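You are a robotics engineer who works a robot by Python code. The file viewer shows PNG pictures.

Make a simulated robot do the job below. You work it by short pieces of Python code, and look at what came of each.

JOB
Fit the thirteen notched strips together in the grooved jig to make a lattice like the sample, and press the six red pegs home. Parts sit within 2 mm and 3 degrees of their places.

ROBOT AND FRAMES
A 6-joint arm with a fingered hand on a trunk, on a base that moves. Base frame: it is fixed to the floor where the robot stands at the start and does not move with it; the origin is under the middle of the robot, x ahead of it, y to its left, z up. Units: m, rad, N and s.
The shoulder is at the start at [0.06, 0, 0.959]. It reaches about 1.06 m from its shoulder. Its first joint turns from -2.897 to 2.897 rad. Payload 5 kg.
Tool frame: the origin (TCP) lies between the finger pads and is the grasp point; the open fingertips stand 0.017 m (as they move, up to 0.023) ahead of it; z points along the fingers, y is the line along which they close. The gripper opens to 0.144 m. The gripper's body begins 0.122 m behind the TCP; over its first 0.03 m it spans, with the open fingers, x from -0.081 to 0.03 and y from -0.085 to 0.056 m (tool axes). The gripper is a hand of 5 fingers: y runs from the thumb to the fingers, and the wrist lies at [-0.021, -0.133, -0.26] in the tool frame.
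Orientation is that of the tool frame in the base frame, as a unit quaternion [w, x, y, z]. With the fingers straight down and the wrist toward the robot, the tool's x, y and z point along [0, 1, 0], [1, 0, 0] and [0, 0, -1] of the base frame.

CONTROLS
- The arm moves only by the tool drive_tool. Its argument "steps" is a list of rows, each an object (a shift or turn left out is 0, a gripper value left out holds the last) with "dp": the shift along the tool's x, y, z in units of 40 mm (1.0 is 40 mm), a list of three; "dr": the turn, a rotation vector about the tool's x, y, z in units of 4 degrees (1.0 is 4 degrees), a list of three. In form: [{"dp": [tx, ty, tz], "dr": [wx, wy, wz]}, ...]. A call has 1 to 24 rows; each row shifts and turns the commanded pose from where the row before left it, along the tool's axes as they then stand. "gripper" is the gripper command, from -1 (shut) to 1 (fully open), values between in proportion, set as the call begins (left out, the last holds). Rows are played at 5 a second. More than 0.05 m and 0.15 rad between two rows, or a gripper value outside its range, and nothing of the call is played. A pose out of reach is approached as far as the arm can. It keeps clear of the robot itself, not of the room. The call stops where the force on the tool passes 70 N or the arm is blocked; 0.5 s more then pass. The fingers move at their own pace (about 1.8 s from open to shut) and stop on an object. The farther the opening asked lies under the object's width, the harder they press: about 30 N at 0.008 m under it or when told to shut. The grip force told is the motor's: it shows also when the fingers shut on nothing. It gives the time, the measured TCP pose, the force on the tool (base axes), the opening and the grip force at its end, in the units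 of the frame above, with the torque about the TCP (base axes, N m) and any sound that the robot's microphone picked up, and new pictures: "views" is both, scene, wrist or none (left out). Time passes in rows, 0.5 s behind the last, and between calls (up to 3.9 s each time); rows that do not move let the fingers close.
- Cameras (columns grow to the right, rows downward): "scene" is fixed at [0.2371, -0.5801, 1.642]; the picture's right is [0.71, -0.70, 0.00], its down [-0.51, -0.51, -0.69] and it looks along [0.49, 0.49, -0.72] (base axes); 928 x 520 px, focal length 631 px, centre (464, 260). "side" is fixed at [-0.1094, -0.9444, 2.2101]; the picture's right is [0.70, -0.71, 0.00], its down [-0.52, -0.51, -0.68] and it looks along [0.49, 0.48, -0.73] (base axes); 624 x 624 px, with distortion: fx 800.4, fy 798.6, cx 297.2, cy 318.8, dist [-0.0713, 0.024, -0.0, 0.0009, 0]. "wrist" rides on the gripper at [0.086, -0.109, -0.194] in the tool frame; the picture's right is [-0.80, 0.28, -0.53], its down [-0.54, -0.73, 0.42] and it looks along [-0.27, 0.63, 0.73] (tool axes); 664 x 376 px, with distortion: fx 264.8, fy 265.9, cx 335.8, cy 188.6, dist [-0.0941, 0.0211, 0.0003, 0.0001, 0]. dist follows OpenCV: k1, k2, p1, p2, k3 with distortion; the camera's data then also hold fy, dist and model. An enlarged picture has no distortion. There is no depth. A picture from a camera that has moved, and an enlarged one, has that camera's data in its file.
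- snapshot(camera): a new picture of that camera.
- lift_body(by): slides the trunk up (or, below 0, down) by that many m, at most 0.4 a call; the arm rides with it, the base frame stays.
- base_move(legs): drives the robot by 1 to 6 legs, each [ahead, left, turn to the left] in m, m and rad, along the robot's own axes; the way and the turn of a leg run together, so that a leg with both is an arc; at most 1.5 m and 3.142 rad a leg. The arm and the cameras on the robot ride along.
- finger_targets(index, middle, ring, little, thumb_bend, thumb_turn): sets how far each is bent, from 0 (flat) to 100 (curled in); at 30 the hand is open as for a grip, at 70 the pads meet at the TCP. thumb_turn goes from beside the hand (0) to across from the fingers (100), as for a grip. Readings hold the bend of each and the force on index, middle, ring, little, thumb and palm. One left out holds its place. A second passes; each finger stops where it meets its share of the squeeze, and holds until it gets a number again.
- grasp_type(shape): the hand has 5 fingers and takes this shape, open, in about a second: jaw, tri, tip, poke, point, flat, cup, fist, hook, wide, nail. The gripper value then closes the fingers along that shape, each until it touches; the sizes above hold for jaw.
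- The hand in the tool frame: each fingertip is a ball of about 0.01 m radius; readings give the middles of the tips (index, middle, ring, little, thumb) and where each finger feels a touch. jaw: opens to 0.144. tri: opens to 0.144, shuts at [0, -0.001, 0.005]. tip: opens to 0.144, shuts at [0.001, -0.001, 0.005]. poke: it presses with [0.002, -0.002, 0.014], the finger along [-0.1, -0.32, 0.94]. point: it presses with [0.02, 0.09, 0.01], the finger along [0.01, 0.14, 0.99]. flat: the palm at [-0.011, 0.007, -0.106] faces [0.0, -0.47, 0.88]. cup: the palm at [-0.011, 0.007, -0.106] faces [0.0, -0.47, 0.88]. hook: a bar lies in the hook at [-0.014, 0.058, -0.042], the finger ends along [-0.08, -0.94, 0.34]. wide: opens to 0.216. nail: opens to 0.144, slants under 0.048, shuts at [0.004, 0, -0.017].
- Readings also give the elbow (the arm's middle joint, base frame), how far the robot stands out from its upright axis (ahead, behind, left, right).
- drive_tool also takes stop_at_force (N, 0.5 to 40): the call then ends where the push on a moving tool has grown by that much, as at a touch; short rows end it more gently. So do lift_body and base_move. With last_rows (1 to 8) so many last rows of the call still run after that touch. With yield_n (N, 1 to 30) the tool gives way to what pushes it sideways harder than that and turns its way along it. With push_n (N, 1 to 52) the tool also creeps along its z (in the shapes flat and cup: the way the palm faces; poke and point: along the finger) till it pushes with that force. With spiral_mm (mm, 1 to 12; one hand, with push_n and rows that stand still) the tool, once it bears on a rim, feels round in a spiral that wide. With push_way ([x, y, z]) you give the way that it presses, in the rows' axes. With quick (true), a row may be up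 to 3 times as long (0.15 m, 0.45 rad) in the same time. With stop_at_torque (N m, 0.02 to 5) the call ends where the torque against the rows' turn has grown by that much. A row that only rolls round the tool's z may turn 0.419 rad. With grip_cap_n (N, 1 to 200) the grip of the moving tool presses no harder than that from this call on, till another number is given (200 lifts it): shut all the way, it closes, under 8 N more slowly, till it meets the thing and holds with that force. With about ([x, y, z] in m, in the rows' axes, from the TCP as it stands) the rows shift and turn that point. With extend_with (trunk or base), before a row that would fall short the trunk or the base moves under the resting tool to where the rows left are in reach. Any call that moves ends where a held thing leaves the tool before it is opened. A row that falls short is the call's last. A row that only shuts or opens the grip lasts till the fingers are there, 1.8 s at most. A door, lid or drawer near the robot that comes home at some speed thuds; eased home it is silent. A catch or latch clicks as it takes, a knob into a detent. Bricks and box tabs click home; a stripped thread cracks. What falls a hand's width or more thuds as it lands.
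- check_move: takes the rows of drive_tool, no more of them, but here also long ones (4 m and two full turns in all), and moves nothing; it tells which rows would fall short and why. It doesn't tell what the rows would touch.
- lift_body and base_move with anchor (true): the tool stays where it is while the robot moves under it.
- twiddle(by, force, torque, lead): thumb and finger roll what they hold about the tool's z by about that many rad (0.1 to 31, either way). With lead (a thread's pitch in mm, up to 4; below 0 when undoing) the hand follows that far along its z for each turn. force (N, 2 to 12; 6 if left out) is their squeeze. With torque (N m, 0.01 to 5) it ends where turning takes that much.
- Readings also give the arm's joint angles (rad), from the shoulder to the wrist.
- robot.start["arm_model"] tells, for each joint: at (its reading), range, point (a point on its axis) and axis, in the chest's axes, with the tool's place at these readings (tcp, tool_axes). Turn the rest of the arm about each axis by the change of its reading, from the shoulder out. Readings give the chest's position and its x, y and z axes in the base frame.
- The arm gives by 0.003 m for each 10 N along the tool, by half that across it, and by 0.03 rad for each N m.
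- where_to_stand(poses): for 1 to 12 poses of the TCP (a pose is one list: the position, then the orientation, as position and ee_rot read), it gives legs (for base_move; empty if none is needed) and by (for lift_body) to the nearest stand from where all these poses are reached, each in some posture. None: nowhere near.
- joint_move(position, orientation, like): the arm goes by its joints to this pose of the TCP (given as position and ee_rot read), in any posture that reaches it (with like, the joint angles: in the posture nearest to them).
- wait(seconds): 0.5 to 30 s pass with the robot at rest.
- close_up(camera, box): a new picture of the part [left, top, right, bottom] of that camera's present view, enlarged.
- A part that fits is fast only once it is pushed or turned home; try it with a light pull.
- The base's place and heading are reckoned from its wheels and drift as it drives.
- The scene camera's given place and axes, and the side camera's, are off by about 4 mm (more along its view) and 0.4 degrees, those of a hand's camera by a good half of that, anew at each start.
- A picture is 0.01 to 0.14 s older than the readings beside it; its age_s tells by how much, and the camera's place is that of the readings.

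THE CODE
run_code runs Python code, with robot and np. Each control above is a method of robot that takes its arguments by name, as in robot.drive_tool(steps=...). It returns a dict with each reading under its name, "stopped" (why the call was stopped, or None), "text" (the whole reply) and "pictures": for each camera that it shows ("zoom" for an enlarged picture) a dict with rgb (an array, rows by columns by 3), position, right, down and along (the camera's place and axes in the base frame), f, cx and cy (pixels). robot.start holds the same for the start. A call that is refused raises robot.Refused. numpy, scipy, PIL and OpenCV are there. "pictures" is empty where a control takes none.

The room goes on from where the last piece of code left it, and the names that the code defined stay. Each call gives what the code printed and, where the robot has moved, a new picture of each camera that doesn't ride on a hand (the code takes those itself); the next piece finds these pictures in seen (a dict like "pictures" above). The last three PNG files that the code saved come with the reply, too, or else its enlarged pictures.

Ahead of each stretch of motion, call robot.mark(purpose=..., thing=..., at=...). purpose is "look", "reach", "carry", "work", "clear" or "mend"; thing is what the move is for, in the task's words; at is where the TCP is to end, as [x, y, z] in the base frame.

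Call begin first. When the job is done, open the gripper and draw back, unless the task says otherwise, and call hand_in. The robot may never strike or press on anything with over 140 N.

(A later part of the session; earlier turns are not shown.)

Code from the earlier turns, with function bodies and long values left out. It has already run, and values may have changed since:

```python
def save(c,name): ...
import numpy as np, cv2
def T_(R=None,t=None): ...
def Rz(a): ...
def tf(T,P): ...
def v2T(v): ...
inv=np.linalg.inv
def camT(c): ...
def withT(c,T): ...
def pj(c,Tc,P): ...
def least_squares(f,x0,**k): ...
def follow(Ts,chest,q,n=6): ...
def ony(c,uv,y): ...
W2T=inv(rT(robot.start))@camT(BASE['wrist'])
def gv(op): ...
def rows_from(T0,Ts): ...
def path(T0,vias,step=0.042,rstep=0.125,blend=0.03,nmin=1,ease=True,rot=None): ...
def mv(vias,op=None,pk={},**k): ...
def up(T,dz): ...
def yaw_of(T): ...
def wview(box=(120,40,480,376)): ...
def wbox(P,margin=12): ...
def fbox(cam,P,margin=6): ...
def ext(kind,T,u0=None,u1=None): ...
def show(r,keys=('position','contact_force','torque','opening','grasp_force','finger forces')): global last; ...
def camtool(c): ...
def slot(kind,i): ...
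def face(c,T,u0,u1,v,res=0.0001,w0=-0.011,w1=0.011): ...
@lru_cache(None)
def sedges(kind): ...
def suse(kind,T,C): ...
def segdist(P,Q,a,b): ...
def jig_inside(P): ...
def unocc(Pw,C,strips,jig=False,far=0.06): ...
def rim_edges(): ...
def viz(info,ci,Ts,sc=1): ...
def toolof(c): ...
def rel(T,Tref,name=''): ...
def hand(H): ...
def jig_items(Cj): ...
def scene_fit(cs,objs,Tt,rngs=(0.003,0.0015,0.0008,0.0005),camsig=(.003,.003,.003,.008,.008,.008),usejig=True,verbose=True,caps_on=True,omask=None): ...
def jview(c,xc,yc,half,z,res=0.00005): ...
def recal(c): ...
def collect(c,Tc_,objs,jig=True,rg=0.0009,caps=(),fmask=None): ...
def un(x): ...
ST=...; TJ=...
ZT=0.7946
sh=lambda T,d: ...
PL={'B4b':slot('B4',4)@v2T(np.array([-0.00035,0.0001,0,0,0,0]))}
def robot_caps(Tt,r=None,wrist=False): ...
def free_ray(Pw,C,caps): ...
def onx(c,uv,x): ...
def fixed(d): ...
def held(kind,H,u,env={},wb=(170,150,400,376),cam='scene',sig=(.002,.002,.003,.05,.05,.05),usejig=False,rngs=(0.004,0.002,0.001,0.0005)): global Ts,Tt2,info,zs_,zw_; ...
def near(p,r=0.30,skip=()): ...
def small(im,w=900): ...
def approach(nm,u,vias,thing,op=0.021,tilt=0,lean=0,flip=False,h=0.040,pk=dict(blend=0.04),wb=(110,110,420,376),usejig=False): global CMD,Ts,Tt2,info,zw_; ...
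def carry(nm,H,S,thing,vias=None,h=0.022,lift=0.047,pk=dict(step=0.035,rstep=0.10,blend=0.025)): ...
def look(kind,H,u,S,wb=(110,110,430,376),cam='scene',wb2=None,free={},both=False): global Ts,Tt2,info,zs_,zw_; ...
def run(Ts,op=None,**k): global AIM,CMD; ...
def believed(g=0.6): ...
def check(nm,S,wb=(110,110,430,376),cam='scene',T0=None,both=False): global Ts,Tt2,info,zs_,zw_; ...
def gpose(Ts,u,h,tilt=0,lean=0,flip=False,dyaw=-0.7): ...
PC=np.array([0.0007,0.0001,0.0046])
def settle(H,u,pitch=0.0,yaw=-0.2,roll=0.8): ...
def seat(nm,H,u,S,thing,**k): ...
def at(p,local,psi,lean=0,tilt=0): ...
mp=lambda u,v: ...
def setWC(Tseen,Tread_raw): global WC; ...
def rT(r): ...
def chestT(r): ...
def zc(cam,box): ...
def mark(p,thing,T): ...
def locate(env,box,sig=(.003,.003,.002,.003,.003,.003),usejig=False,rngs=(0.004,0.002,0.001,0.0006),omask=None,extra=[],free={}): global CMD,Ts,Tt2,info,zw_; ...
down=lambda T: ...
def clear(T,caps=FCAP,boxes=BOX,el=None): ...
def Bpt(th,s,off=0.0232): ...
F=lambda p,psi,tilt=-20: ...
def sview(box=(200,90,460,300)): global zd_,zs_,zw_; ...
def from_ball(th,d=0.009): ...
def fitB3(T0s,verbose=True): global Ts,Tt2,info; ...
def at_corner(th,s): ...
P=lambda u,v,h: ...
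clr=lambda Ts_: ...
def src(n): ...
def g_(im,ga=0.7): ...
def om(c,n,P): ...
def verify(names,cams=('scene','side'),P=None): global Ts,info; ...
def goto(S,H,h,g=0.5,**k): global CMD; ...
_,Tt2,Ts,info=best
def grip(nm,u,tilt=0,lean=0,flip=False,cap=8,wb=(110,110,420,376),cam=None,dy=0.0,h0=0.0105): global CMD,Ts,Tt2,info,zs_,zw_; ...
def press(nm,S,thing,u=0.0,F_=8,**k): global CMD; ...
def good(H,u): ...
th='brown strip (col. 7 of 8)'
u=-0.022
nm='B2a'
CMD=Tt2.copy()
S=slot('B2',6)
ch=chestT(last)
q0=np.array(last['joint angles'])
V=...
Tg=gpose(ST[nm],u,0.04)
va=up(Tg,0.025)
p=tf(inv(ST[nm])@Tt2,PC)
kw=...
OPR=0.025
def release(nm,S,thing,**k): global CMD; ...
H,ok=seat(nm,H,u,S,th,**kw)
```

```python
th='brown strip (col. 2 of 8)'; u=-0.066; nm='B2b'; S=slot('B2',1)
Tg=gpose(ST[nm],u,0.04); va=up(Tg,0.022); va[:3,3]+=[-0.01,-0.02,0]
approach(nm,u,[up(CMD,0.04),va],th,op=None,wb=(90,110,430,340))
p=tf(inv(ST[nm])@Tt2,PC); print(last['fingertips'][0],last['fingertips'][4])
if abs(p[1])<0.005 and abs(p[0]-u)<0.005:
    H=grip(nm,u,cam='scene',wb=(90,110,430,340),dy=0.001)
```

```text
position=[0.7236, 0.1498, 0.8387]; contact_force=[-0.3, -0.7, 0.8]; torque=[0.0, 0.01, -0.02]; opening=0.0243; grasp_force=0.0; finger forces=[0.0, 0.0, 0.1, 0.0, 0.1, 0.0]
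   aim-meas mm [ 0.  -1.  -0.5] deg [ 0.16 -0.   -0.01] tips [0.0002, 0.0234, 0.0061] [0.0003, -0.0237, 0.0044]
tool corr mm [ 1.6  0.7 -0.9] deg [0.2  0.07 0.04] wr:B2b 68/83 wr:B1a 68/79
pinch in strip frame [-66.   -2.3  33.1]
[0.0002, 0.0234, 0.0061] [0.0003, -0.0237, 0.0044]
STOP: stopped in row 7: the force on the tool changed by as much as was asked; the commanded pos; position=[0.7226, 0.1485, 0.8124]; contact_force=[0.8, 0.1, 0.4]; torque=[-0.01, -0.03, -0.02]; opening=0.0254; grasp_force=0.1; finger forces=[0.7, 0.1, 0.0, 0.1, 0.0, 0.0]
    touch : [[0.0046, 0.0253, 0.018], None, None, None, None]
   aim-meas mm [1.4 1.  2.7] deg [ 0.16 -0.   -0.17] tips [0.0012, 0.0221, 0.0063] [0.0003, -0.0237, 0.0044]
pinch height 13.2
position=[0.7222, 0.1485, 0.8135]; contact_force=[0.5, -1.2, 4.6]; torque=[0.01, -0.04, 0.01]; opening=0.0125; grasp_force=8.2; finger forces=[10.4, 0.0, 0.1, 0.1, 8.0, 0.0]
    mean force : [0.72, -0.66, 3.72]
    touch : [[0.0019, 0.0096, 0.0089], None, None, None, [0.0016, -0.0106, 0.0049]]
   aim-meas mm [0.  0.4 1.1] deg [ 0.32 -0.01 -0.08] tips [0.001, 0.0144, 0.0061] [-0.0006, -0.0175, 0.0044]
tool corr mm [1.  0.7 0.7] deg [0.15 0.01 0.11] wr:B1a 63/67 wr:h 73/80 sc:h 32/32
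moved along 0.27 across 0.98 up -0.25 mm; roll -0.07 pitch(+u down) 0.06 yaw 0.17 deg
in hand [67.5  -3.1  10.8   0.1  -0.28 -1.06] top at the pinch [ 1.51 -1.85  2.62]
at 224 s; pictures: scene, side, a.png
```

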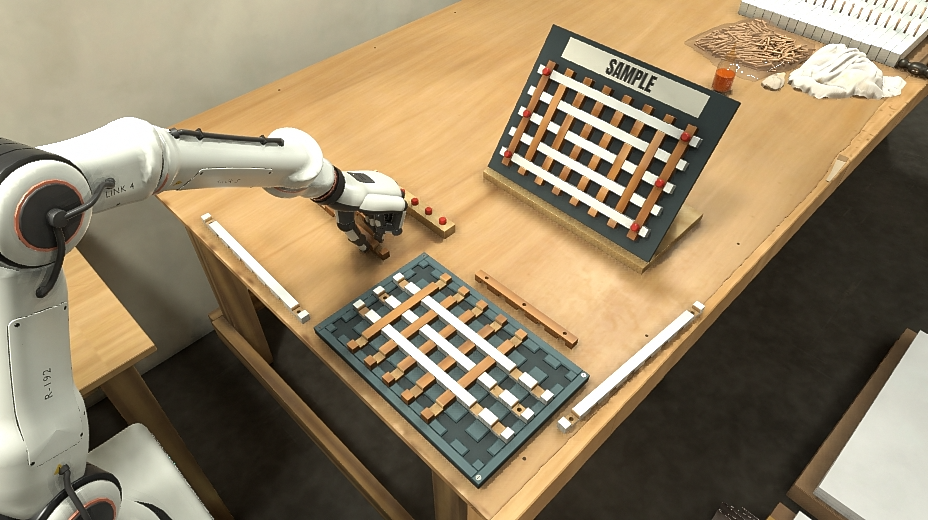

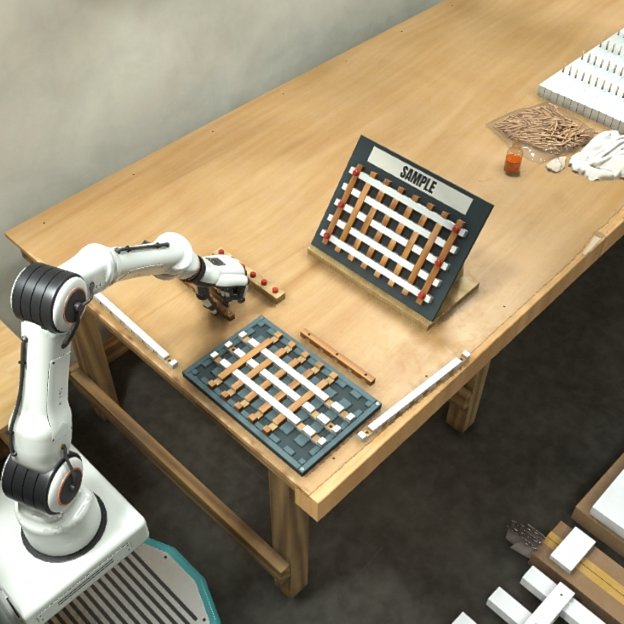

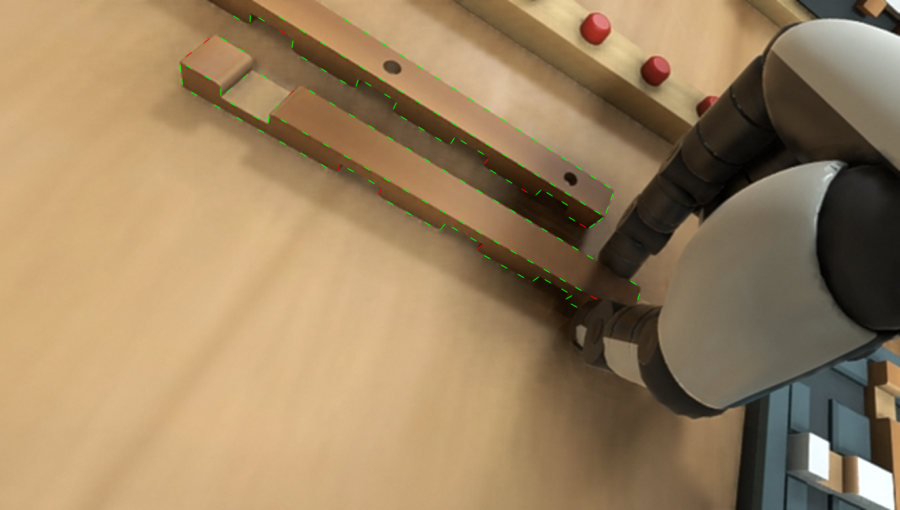

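```python
def wz(box):
    c=zc('wrist',box); c2=withT(c,Tt2@inv(toolof(c))@camT(c)); c2['cam']='wrist'; c2['raw']=Tt2@W2T; return c2
PEGV=[wz((285,85,395,165))]; save(PEGV[0]['rgb'],'c.png')
H=settle(H,u,pitch=-3.5,yaw=-0.5,roll=0.0); H[1,3]+=0.0012
r=carry(nm,H,S,th,lift=0.066,h=0.029)
H=look(nm[:2],H,u,S,both=True,**kw)
```

```text
position=[0.5805, -0.2452, 0.8534]; contact_force=[-0.8, 0.0, 0.8]; torque=[-0.02, 0.01, 0.03]; opening=0.0109; grasp_force=8.5; finger forces=[4.9, 0.0, 0.1, 0.0, 5.1, 0.0]
    touch : [[0.0, 0.0083, 0.0041], None, None, None, [0.0019, -0.0092, 0.0036]]
   aim-meas mm [ 0.1 -1.4 -0.3] deg [0.34 0.06 0.3 ] tips [0.0009, 0.0117, 0.006] [0.0005, -0.0151, 0.0029]
tool corr mm [ 0.4 -2.1  0.5] deg [0.06 0.19 0.17] wr:B4b 14/17 wr:B4a 37/67 wr:W3 30/54 wr:B3a 34/55 wr:W2b 40/59 wr:W2a 39/49 wr:B1b 34/34 wr:h 21/43 wr:jig 18/76 si:h 7/12 sc:h 9/11
in hand [66.6   0.4  13.2   2.25 -3.9  -0.12] top at the pinch [1.26 0.89 0.86]
to slot: along -0.49 across -0.68 up 30.28 mm; roll 2.08 pitch(+u down) -0.01 yaw -0.15 deg
at 229 s; pictures: scene, side, c.png, a.png, b.png
```

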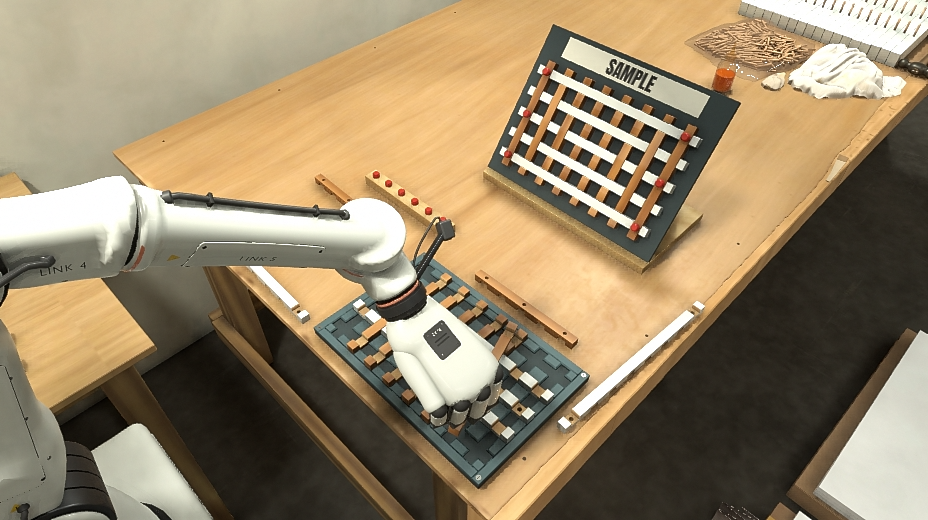

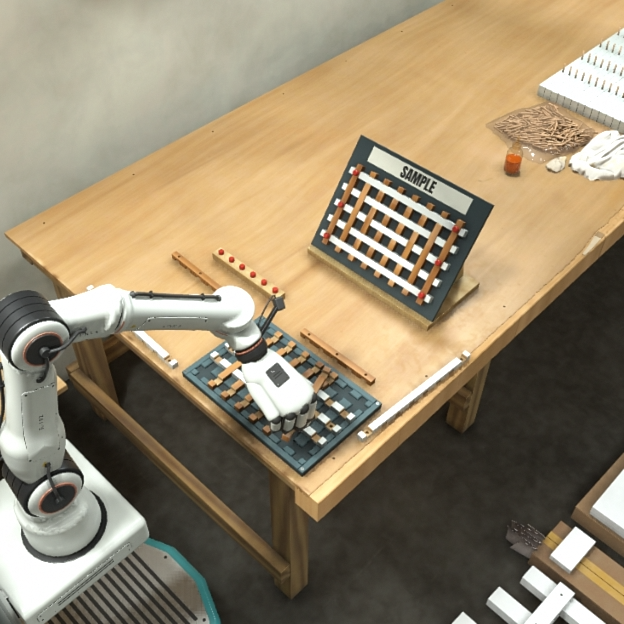

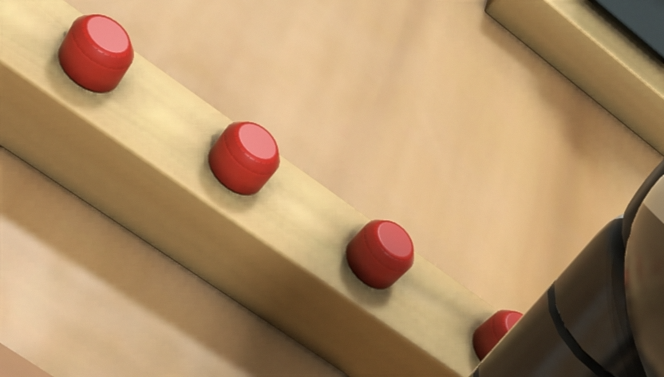

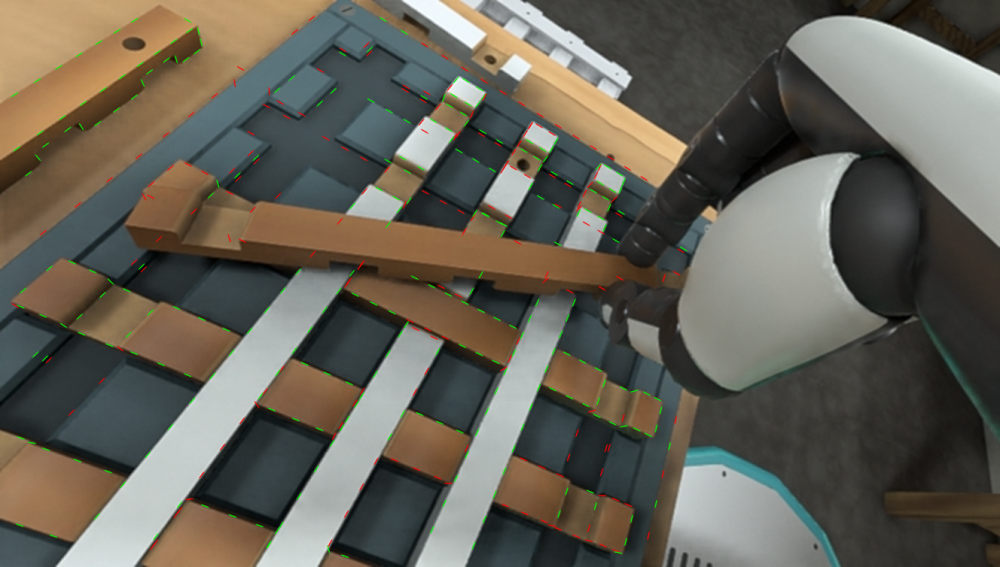

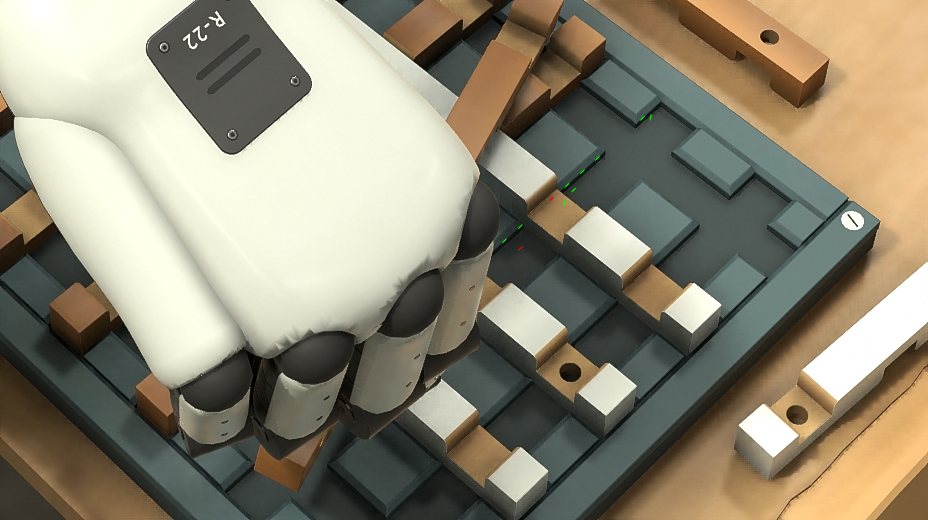

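```python
zw_=zc('wrist',(130,160,370,310)); zs_=zc('scene',(430,305,550,445)); zd_=zc('side',(265,350,355,450)); zw2_=zc('wrist',(280,215,360,285))
save(cv2.resize(zw_['rgb'],None,fx=2,fy=2,interpolation=cv2.INTER_CUBIC),'a.png'); save(np.hstack([cv2.resize(zs_['rgb'],(1114,624)),zd_['rgb']]),'b.png'); save(g_(cv2.resize(zw2_['rgb'],None,fx=1.6,fy=1.6,interpolation=cv2.INTER_CUBIC),0.6),'c.png')
print(last['text'])
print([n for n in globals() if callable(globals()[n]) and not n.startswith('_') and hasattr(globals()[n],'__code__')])
```

```text
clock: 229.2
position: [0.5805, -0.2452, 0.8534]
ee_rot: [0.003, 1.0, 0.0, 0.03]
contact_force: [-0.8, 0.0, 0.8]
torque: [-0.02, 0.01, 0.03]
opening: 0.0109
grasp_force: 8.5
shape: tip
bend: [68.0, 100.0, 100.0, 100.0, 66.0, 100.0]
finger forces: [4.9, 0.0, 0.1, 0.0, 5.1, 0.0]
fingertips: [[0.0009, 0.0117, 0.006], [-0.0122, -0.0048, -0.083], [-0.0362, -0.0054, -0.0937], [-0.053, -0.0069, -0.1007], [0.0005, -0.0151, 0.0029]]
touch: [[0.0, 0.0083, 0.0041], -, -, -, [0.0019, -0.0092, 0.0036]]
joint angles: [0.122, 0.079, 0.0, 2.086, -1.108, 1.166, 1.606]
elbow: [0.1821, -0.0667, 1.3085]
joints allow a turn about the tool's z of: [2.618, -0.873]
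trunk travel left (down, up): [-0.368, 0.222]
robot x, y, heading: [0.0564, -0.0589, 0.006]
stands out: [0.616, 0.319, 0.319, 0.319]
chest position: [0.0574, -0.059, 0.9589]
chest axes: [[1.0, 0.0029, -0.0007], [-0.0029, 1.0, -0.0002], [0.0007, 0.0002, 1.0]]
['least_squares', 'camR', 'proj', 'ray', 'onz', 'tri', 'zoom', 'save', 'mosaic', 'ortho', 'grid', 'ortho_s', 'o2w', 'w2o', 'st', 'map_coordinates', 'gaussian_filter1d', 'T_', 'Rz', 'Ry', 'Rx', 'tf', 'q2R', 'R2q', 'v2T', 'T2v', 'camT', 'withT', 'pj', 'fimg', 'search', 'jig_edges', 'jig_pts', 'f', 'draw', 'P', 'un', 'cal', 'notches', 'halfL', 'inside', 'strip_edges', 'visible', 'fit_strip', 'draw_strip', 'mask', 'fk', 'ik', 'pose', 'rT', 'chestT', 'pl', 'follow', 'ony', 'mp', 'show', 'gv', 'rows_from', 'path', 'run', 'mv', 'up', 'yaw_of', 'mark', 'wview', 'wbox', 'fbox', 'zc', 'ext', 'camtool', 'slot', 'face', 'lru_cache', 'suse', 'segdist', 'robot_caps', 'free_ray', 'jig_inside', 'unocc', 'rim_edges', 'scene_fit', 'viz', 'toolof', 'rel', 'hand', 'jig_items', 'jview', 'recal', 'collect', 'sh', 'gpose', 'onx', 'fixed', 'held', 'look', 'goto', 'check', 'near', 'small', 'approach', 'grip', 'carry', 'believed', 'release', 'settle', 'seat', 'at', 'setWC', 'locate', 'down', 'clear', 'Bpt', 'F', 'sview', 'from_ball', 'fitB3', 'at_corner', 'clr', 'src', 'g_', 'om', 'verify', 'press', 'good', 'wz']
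at 229 s; pictures: a.png, b.png, c.png
```

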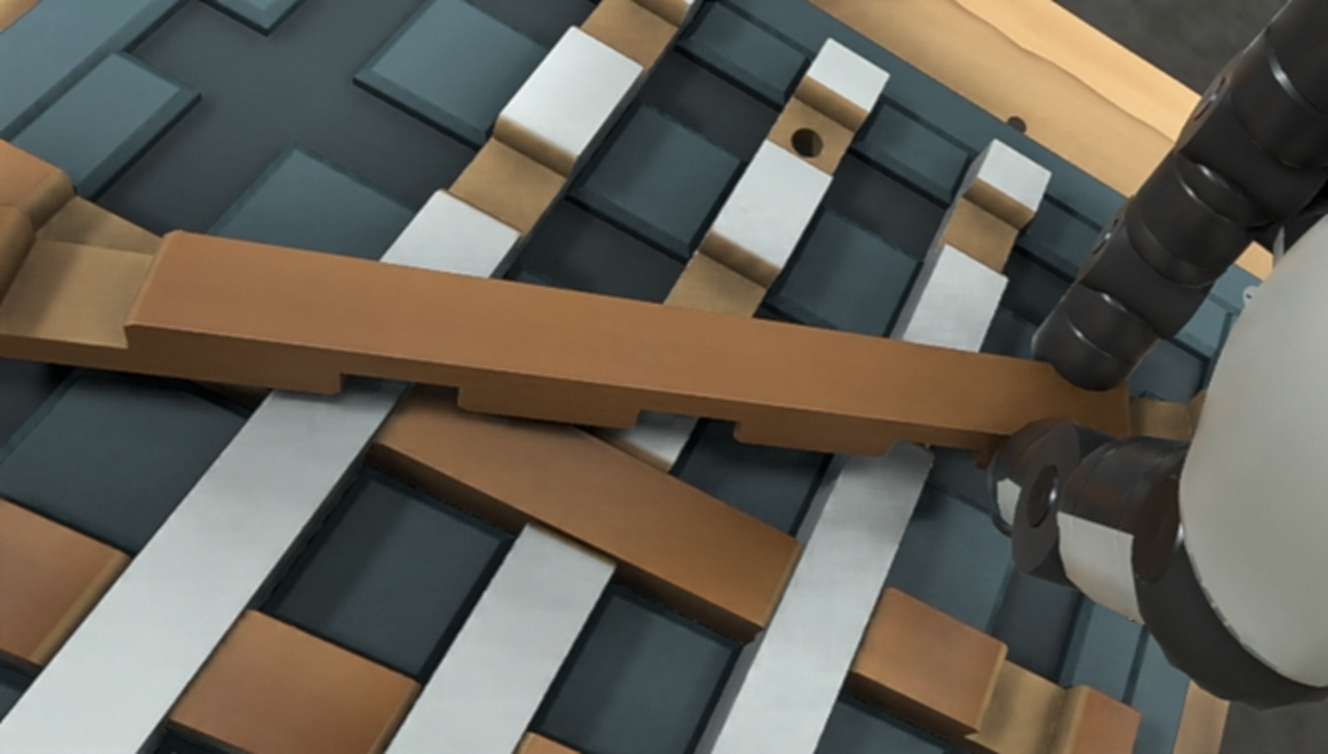

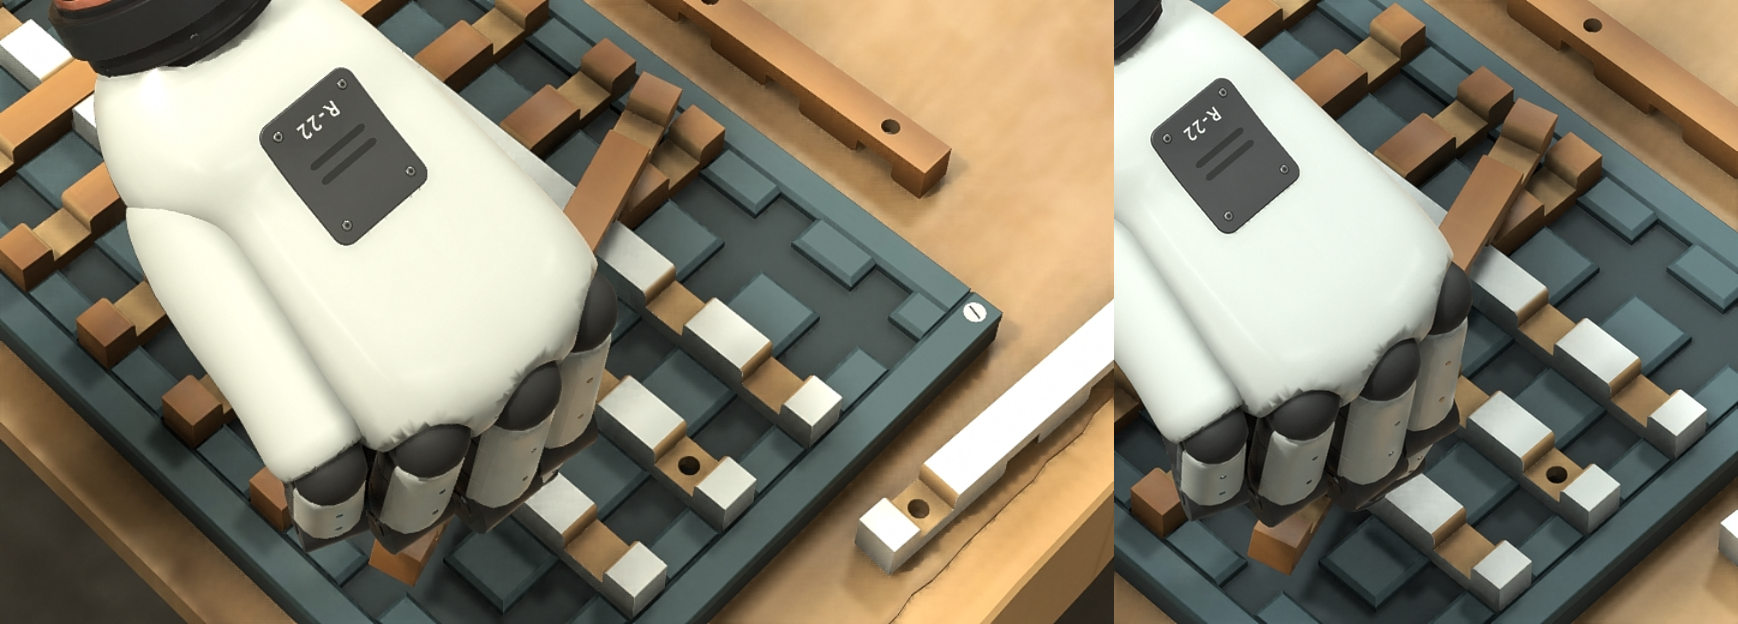

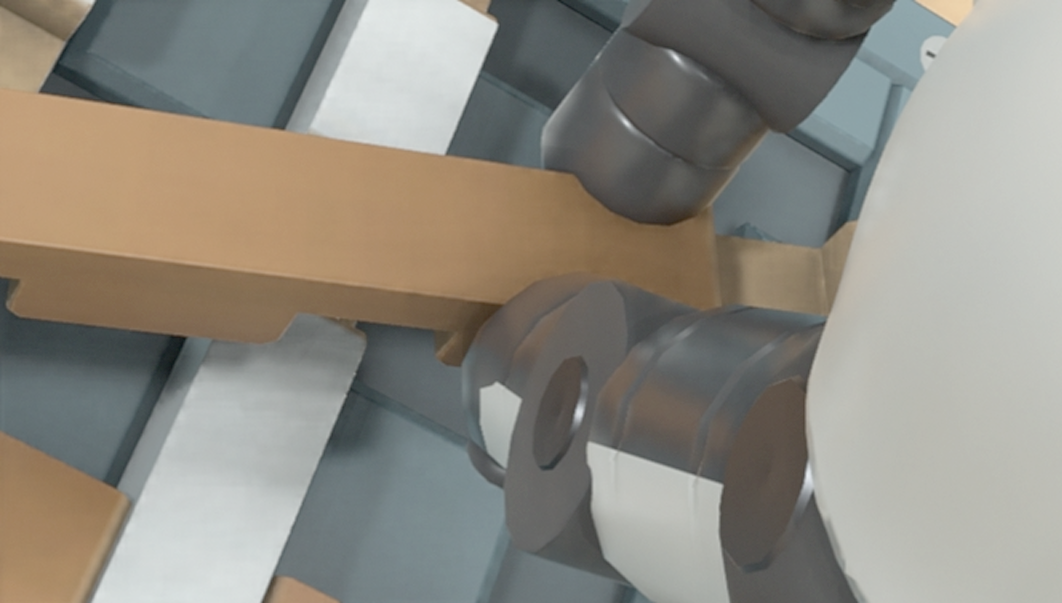

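```python
Tc_w=Tt2@inv(toolof(zw_))@camT(zw_)
Pw_=np.array([[78.4,8,8],[78.4,-8,8],[79.6,8,0],[52.4,8,0],[35.6,8,0],[8.4,8,0],[-8.4,8,0],[-78.4,-8,8]])*1e-3
uw=np.array([[137,323],[178,231],[126,347],[342,375],[458,387],[640,411],[738,421],[1126,385]])/2
Ps_=np.array([[110,8,8],[110,-8,8],[-110,-8,-8],[-110,8,-8]])*1e-3; us=np.array([[642,71],[683,90],[417,586],[369,565]])/1.2
T0=up(S,0.02)
def rs(x):
    T=T0@v2T(x); return np.r_[(pj(zw_,Tc_w,tf(T,Pw_))-uw).ravel(),(pj(zs_,camT(zs_),tf(T,Ps_))-us).ravel()]
s_=least_squares(rs,np.array([0,0,0,0,0,0.3])); print(np.round(s_.fun,1)); Th=T0@v2T(s_.x); rel(Th,S,'to slot')
H=inv(Tt2)@Th
H=look(nm[:2],H,u,S,both=True,**kw)
Th=Ts['h']; Hi=inv(H)
print('index ball',tf(Hi,last['fingertips'][0])*1e3,'thumb ball',tf(Hi,last['fingertips'][4])*1e3)
print('touch',tf(Hi,last['touch'][0])*1e3,tf(Hi,last['touch'][4])*1e3)
for uu in (-0.11,-0.066,0,0.044,0.07,0.11): print(uu,np.round(tf(inv(TJ)@Th,[[uu,0.008,-0.008],[uu,-0.008,-0.008]])*1e3,1).tolist())
```

```text
[-3.   2.  -2.1 -1.7  2.8 -0.5 -0.7 -1.3  0.7  0.1 -1.3 -0.7  0.7  0.7 -0.5 -4.6 -0.3  2.  -0.6 -0.9 -3.8  1.3 -1.8  1.6]
to slot along -3.25 across 23.36 up 23.06 mm; roll -0.07 pitch(+u down) 4.69 yaw 19.12 deg
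tool corr mm [ 0.4 -2.1  0.5] deg [0.08 0.19 0.17] wr:B4b 14/17 wr:B4a 38/67 wr:W3 31/59 wr:B3a 33/47 wr:W2b 43/64 wr:W2a 41/49 wr:B1b 34/34 wr:h 66/77 wr:jig 28/104 si:h 32/38 sc:h 28/31
in hand [ 63.3  -23.8   20.5    6.74  -8.96 -19.53] top at the pinch [ 3.25 -0.55  4.01]
to slot: along -3.09 across 23.43 up 22.73 mm; roll 5.93 pitch(+u down) 5.11 yaw 19.38 deg
index ball [-72.0995 -10.9849   6.6226] thumb ball [-63.74    14.6619   7.2303]
touch [-72.0291  -7.2447   8.0317] [-64.3571   8.5895   7.3052]
-0.11 [[-109.9, -115.3, 31.4], [-104.7, -130.3, 29.6]]
-0.066 [[-68.5, -100.5, 28.3], [-63.3, -115.5, 26.5]]
0 [[-6.5, -78.4, 23.7], [-1.3, -93.4, 21.9]]
0.044 [[34.8, -63.6, 20.7], [40.0, -78.6, 18.8]]
0.07 [[59.2, -54.9, 18.8], [64.4, -69.9, 17.0]]
0.11 [[96.8, -41.5, 16.0], [102.0, -56.5, 14.2]]
at 229 s; pictures: a.png, b.png
```

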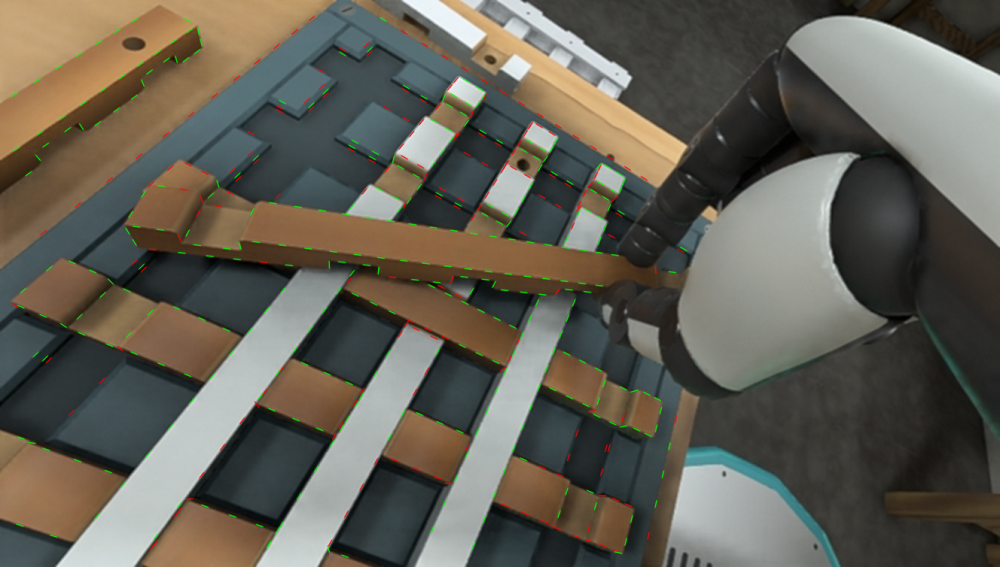

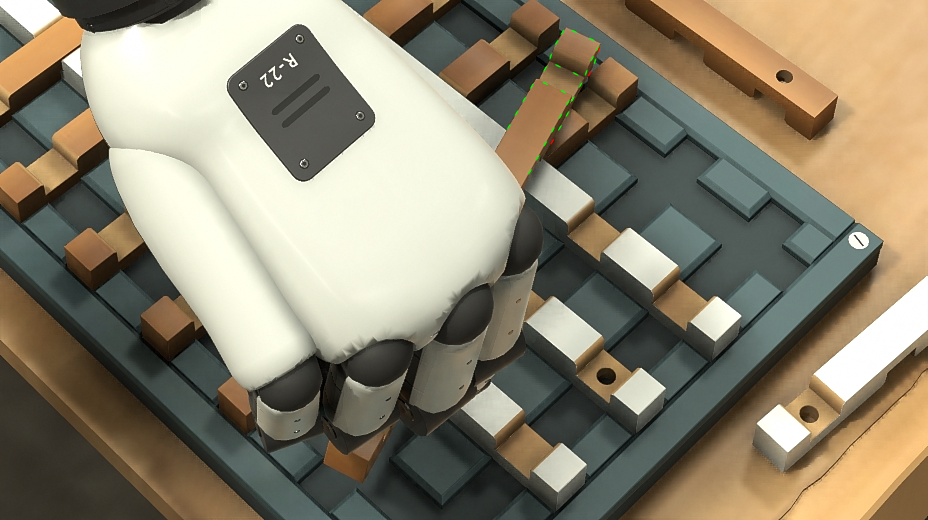

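```python
CMD=Tt2.copy(); Td=up(CMD,-0.0112)
mark('mend',th+': lay it on the lattice to grip it anew',Td)
r=run(path(CMD,[Td],step=0.003,ease=False),stop_at_force=2.5)
Hn=inv(rT(r))@(Th@v2T([0,0,-0.0065,-0.08,-0.085,0]))
H=look(nm[:2],Hn,u,S,both=True,**kw)
Th=Ts['h']
for uu in (-0.11,-0.066,0,0.044,0.07,0.11): print(uu,np.round(tf(inv(TJ)@Th,[[uu,0.008,-0.008],[uu,-0.008,-0.008]])*1e3,1).tolist())
```

```text
position=[0.5802, -0.2458, 0.8427]; contact_force=[-0.1, 0.5, 1.0]; torque=[0.01, -0.04, 0.05]; opening=0.0121; grasp_force=7.6; finger forces=[6.6, 0.0, 0.0, 0.0, 6.9, 0.1]
    touch : [[0.0003, 0.0077, 0.0048], None, None, None, [0.002, -0.0098, 0.0042]]
   aim-meas mm [ 0.4 -2.7  0.7] deg [0.08 0.46 0.13] tips [0.0023, 0.0126, 0.0049] [-0.0001, -0.0158, 0.0027]
tool corr mm [ 1.4 -0.7  0.8] deg [0.01 0.26 0.03] wr:B4b 10/13 wr:B4a 37/63 wr:W3 32/60 wr:B3a 29/43 wr:W2b 41/64 wr:W2a 39/50 wr:B1b 28/29 wr:h 70/80 wr:jig 31/107 si:h 34/40 sc:h 31/34
in hand [ 64.5  -24.2   15.5    4.44  -4.84 -19.62] top at the pinch [ 3.32 -1.39  3.07]
to slot: along -3.39 across 23.74 up 17.05 mm; roll 3.66 pitch(+u down) 0.98 yaw 19.45 deg
-0.11 [[-110.0, -114.9, 18.3], [-104.7, -130.0, 17.2]]
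-0.066 [[-68.5, -100.3, 18.0], [-63.2, -115.3, 16.9]]
0 [[-6.3, -78.3, 17.6], [-0.9, -93.3, 16.5]]
0.044 [[35.2, -63.6, 17.3], [40.5, -78.6, 16.3]]
0.07 [[59.7, -54.9, 17.2], [65.0, -70.0, 16.1]]
0.11 [[97.4, -41.6, 16.9], [102.8, -56.6, 15.9]]
at 230 s; pictures: scene, side, a.png, b.png
```

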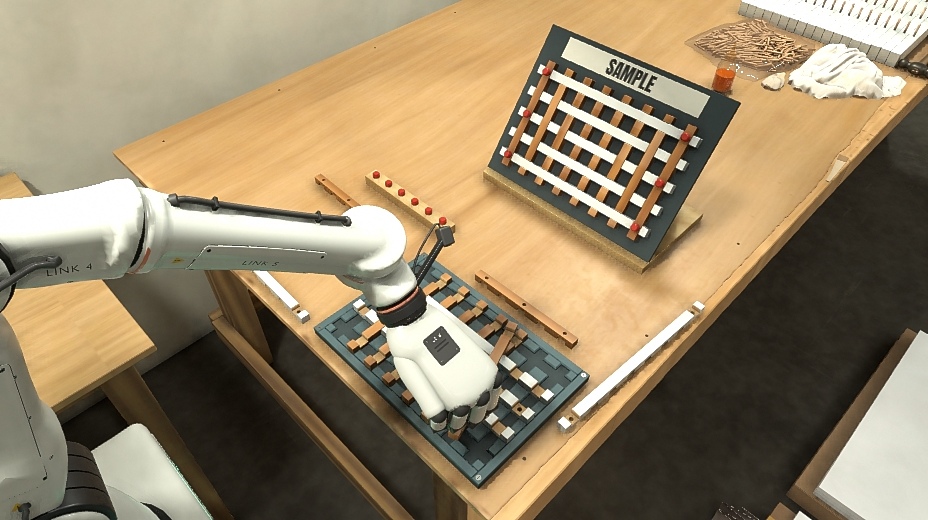

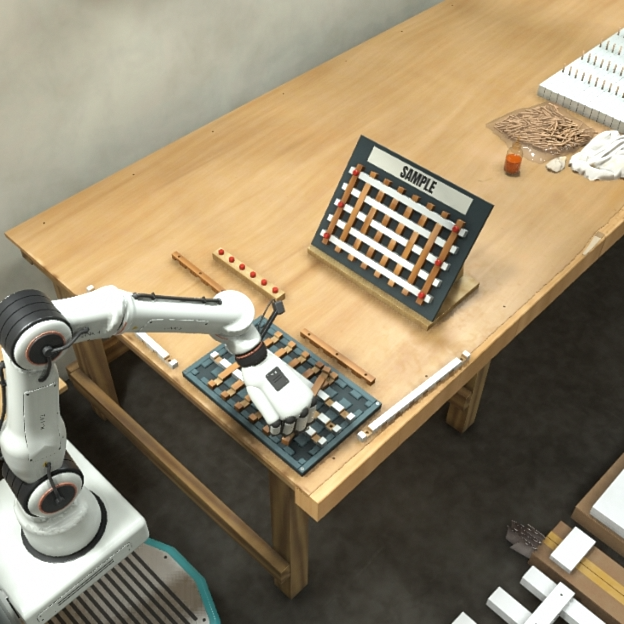

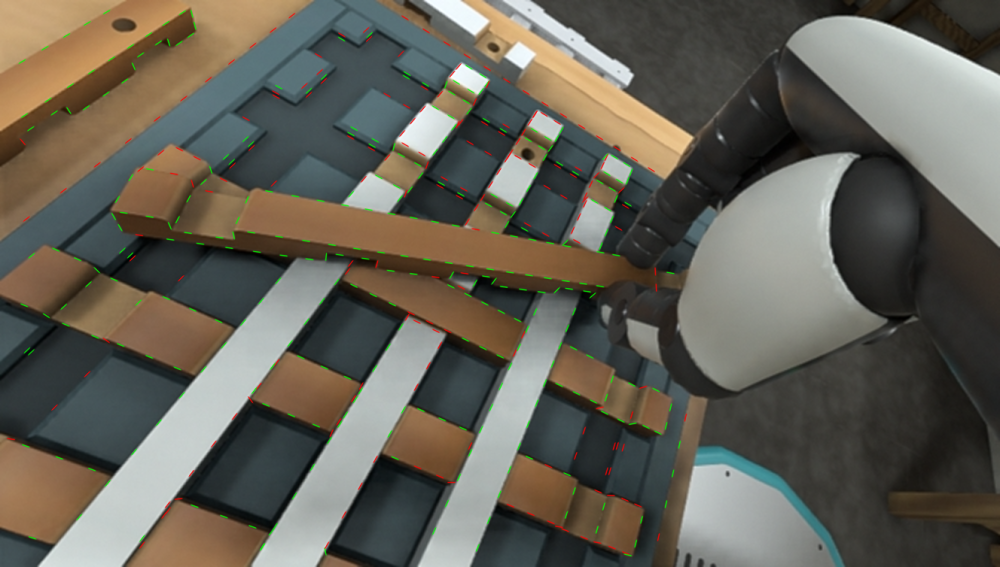

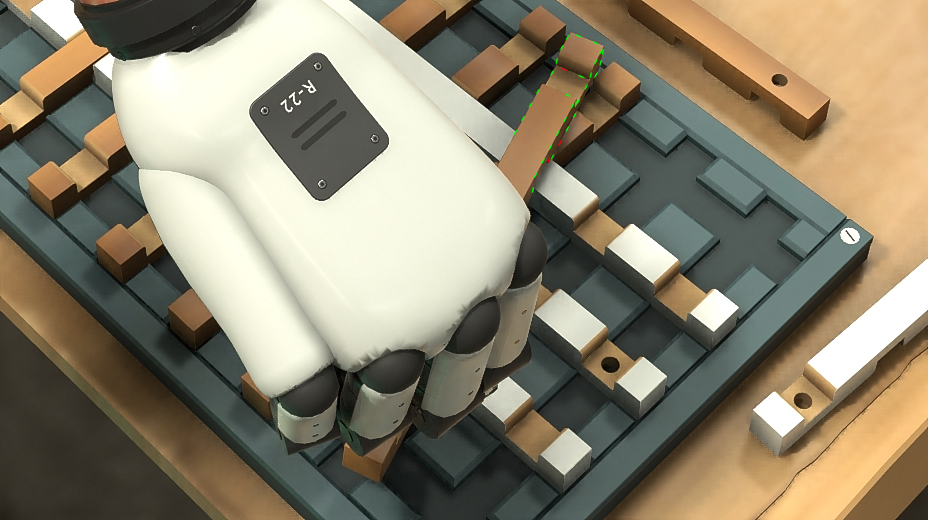

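```python
CMD=Tt2.copy(); ZL=TJ[2,3]+0.016-ZT
Tl=T_(Rz(np.radians(yaw_of(Th))),np.r_[Th[:2,3],TJ[2,3]+0.024]); u=-0.022
mark('mend',th+': grip it anew near its middle',gpose(Tl,u,ZL+0.0135))
r=run([CMD]*3,op=0.027)
def onlat(T0,sig=[.003,.003,.001,.03,.01,.03]):
    global zw_,zs_,Tt2,Ts,info
    zw_=zc('wrist',(110,110,430,376)); cs=[zw_]+[zc(cm,fbox(cm,ext(nm[:2],T0),8)) for cm in('side','scene')]
    Tt2,Ts,info=scene_fit(cs,{**fixed(PL),**fixed({n:T for n,T in ST.items() if n=='B1b'}),'h':(nm[:2],T0,sig,False)},toolof(zw_),camsig=(.002,.002,.002,.004,.004,.004),rngs=(0.004,0.002,0.001,0.0005))
    rel(Ts['h'],S,'to slot:'); save(small(viz(info,0,Ts,2),1000),'a.png'); return Ts['h']
Tl=onlat(Tl); CMD=Tt2.copy()
if abs(Tl[2,3]-TJ[2,3]-0.024)<0.0015:
    r=mv([up(CMD,0.017),gpose(Tl,u,ZL+0.034)],pk=dict(step=0.02,rstep=0.08,blend=0.008))
    Tl=onlat(Tl); CMD=Tt2.copy(); print('pinch in strip',tf(inv(Tl)@Tt2,PC)*1e3)
```

```text
position=[0.5802, -0.2459, 0.8427]; contact_force=[-0.4, 0.5, 0.5]; torque=[0.0, 0.01, -0.01]; opening=0.0265; grasp_force=0.0; finger forces=[0.0, 0.0, 0.0, 0.0, 0.1, 0.0]
    mean force : [0.15, -0.18, -0.15]
   aim-meas mm [-0.7 -2.6  0.2] deg [0.12 0.48 0.09] tips [-0.0005, 0.0238, 0.0065] [0.0004, -0.0246, 0.0048]
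tool corr mm [ 1.4 -0.6  0.8] deg [0.03 0.27 0.04] wr:B4b 10/12 wr:B4a 36/63 wr:W3 32/61 wr:B3a 29/45 wr:W2b 40/63 wr:W2a 37/50 wr:B1b 29/29 wr:h 63/80 wr:jig 33/110 si:h 40/42 sc:h 37/39
to slot: along -3.51 across 23.73 up 15.54 mm; roll -0.32 pitch(+u down) -0.32 yaw 19.82 deg
position=[0.6241, -0.2274, 0.8601]; contact_force=[1.4, -0.7, -0.8]; torque=[-0.04, -0.01, 0.01]; opening=0.0265; grasp_force=0.1; finger forces=[0.0, 0.1, 0.1, 0.1, 0.0, 0.0]
   aim-meas mm [-0.5 -0.7 -0.8] deg [0.17 0.38 0.01] tips [-0.0005, 0.0238, 0.0065] [0.0004, -0.0246, 0.0048]
tool corr mm [ 0.4 -2.2  0.3] deg [-0.04  0.13  0.14] wr:B4b 29/43 wr:B4a 48/62 wr:W3 29/60 wr:B3a 27/47 wr:B3b 5/17 wr:W2b 47/80 wr:W2a 23/25 wr:B1b 59/64 wr:h 48/63 wr:jig 33/116 si:h 35/37 sc:h 29/29
to slot: along -3.20 across 23.77 up 15.76 mm; roll -0.52 pitch(+u down) -0.15 yaw 19.89 deg
pinch in strip [-21.3137   0.3321  25.0973]
at 234 s; pictures: scene, side, a.png
```

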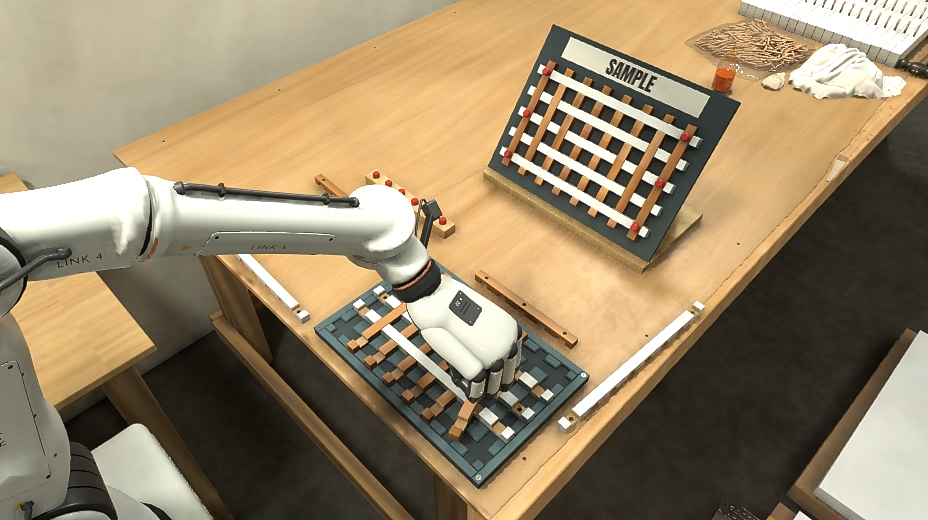

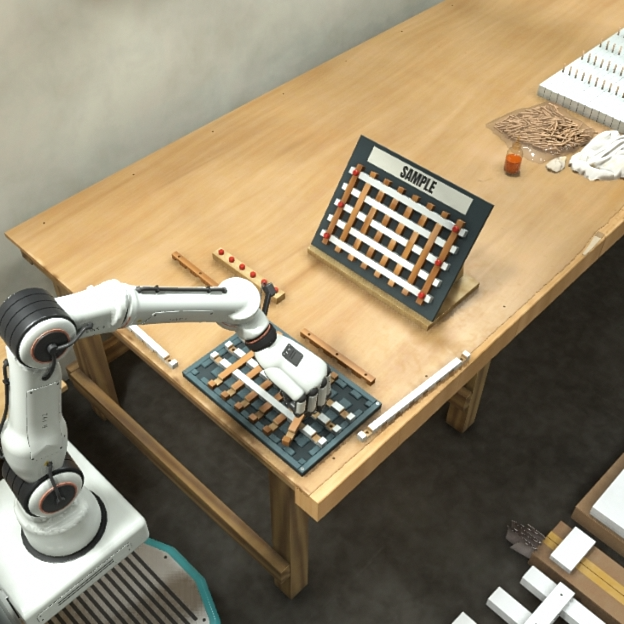

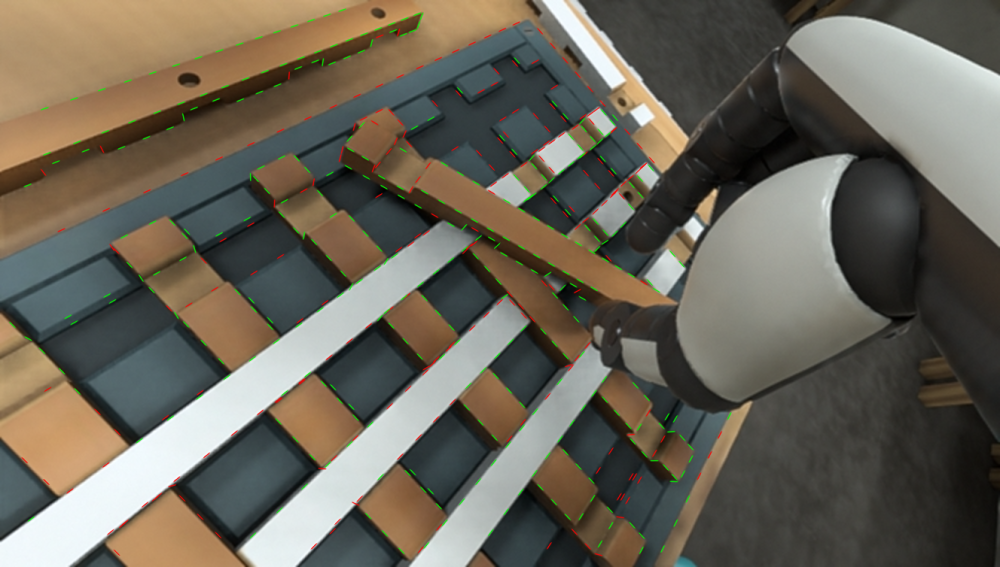

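```python
Tg=gpose(Tl,u,ZL+0.0115)
r=run(path(CMD,[Tg],step=0.0045,ease=False),stop_at_force=3)
hh=tf(rT(r),PC)[2]-ZT-ZL; print('pinch height',hh*1e3)
if hh<0.0155:
    r=run([CMD]*4,op=0.0,grip_cap_n=8)
    Tl=onlat(Tl); H=inv(Tt2)@Tl; CMD=Tt2.copy(); print('in hand',hand(H),'top at the pinch',np.round(tf(H,[u,0,0.0079])*1e3,2))
```

```text
STOP: stopped in row 5: the force on the tool changed by as much as was asked; the commanded pos; position=[0.6227, -0.2286, 0.8406]; contact_force=[-0.1, -0.4, 0.5]; torque=[0.03, 0.01, -0.03]; opening=0.0266; grasp_force=0.0; finger forces=[0.1, 0.1, 0.0, 0.1, 0.1, 0.0]
   aim-meas mm [ 1.6 -1.3  2.2] deg [ 0.19  0.26 -0.06] tips [-0.0005, 0.0238, 0.0065] [0.0004, -0.0246, 0.0048]
pinch height 13.738690043185176
position=[0.6227, -0.2286, 0.8406]; contact_force=[0.3, 0.9, -0.3]; torque=[-0.02, -0.02, -0.03]; opening=0.0126; grasp_force=8.0; finger forces=[7.3, 0.0, 0.0, 0.0, 7.3, 0.0]
    mean force : [0.2, -0.04, 0.24]
    touch : [[0.0014, 0.0067, 0.0061], None, None, None, [0.0, -0.0087, 0.0039]]
   aim-meas mm [0. 0. 0.] deg [0. 0. 0.] tips [0.0019, 0.0154, 0.0055] [-0.0004, -0.0174, 0.0037]
tool corr mm [ 1.2 -1.7 -1.1] deg [0.05 0.1  0.06] wr:B4b 26/40 wr:B4a 45/59 wr:W3 24/55 wr:B3a 26/45 wr:B3b 1/11 wr:W2b 46/78 wr:W2a 23/23 wr:B1b 47/51 wr:h 47/61 wr:jig 35/111 si:h 31/32 sc:h 25/26
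to slot: along -3.48 across 25.38 up 16.34 mm; roll 0.82 pitch(+u down) 0.39 yaw 21.68 deg
in hand [23.6  -1.9  10.6   0.91 -0.14 -2.71] top at the pinch [ 1.65 -0.69  2.66]
at 238 s; pictures: scene, side, a.png
```

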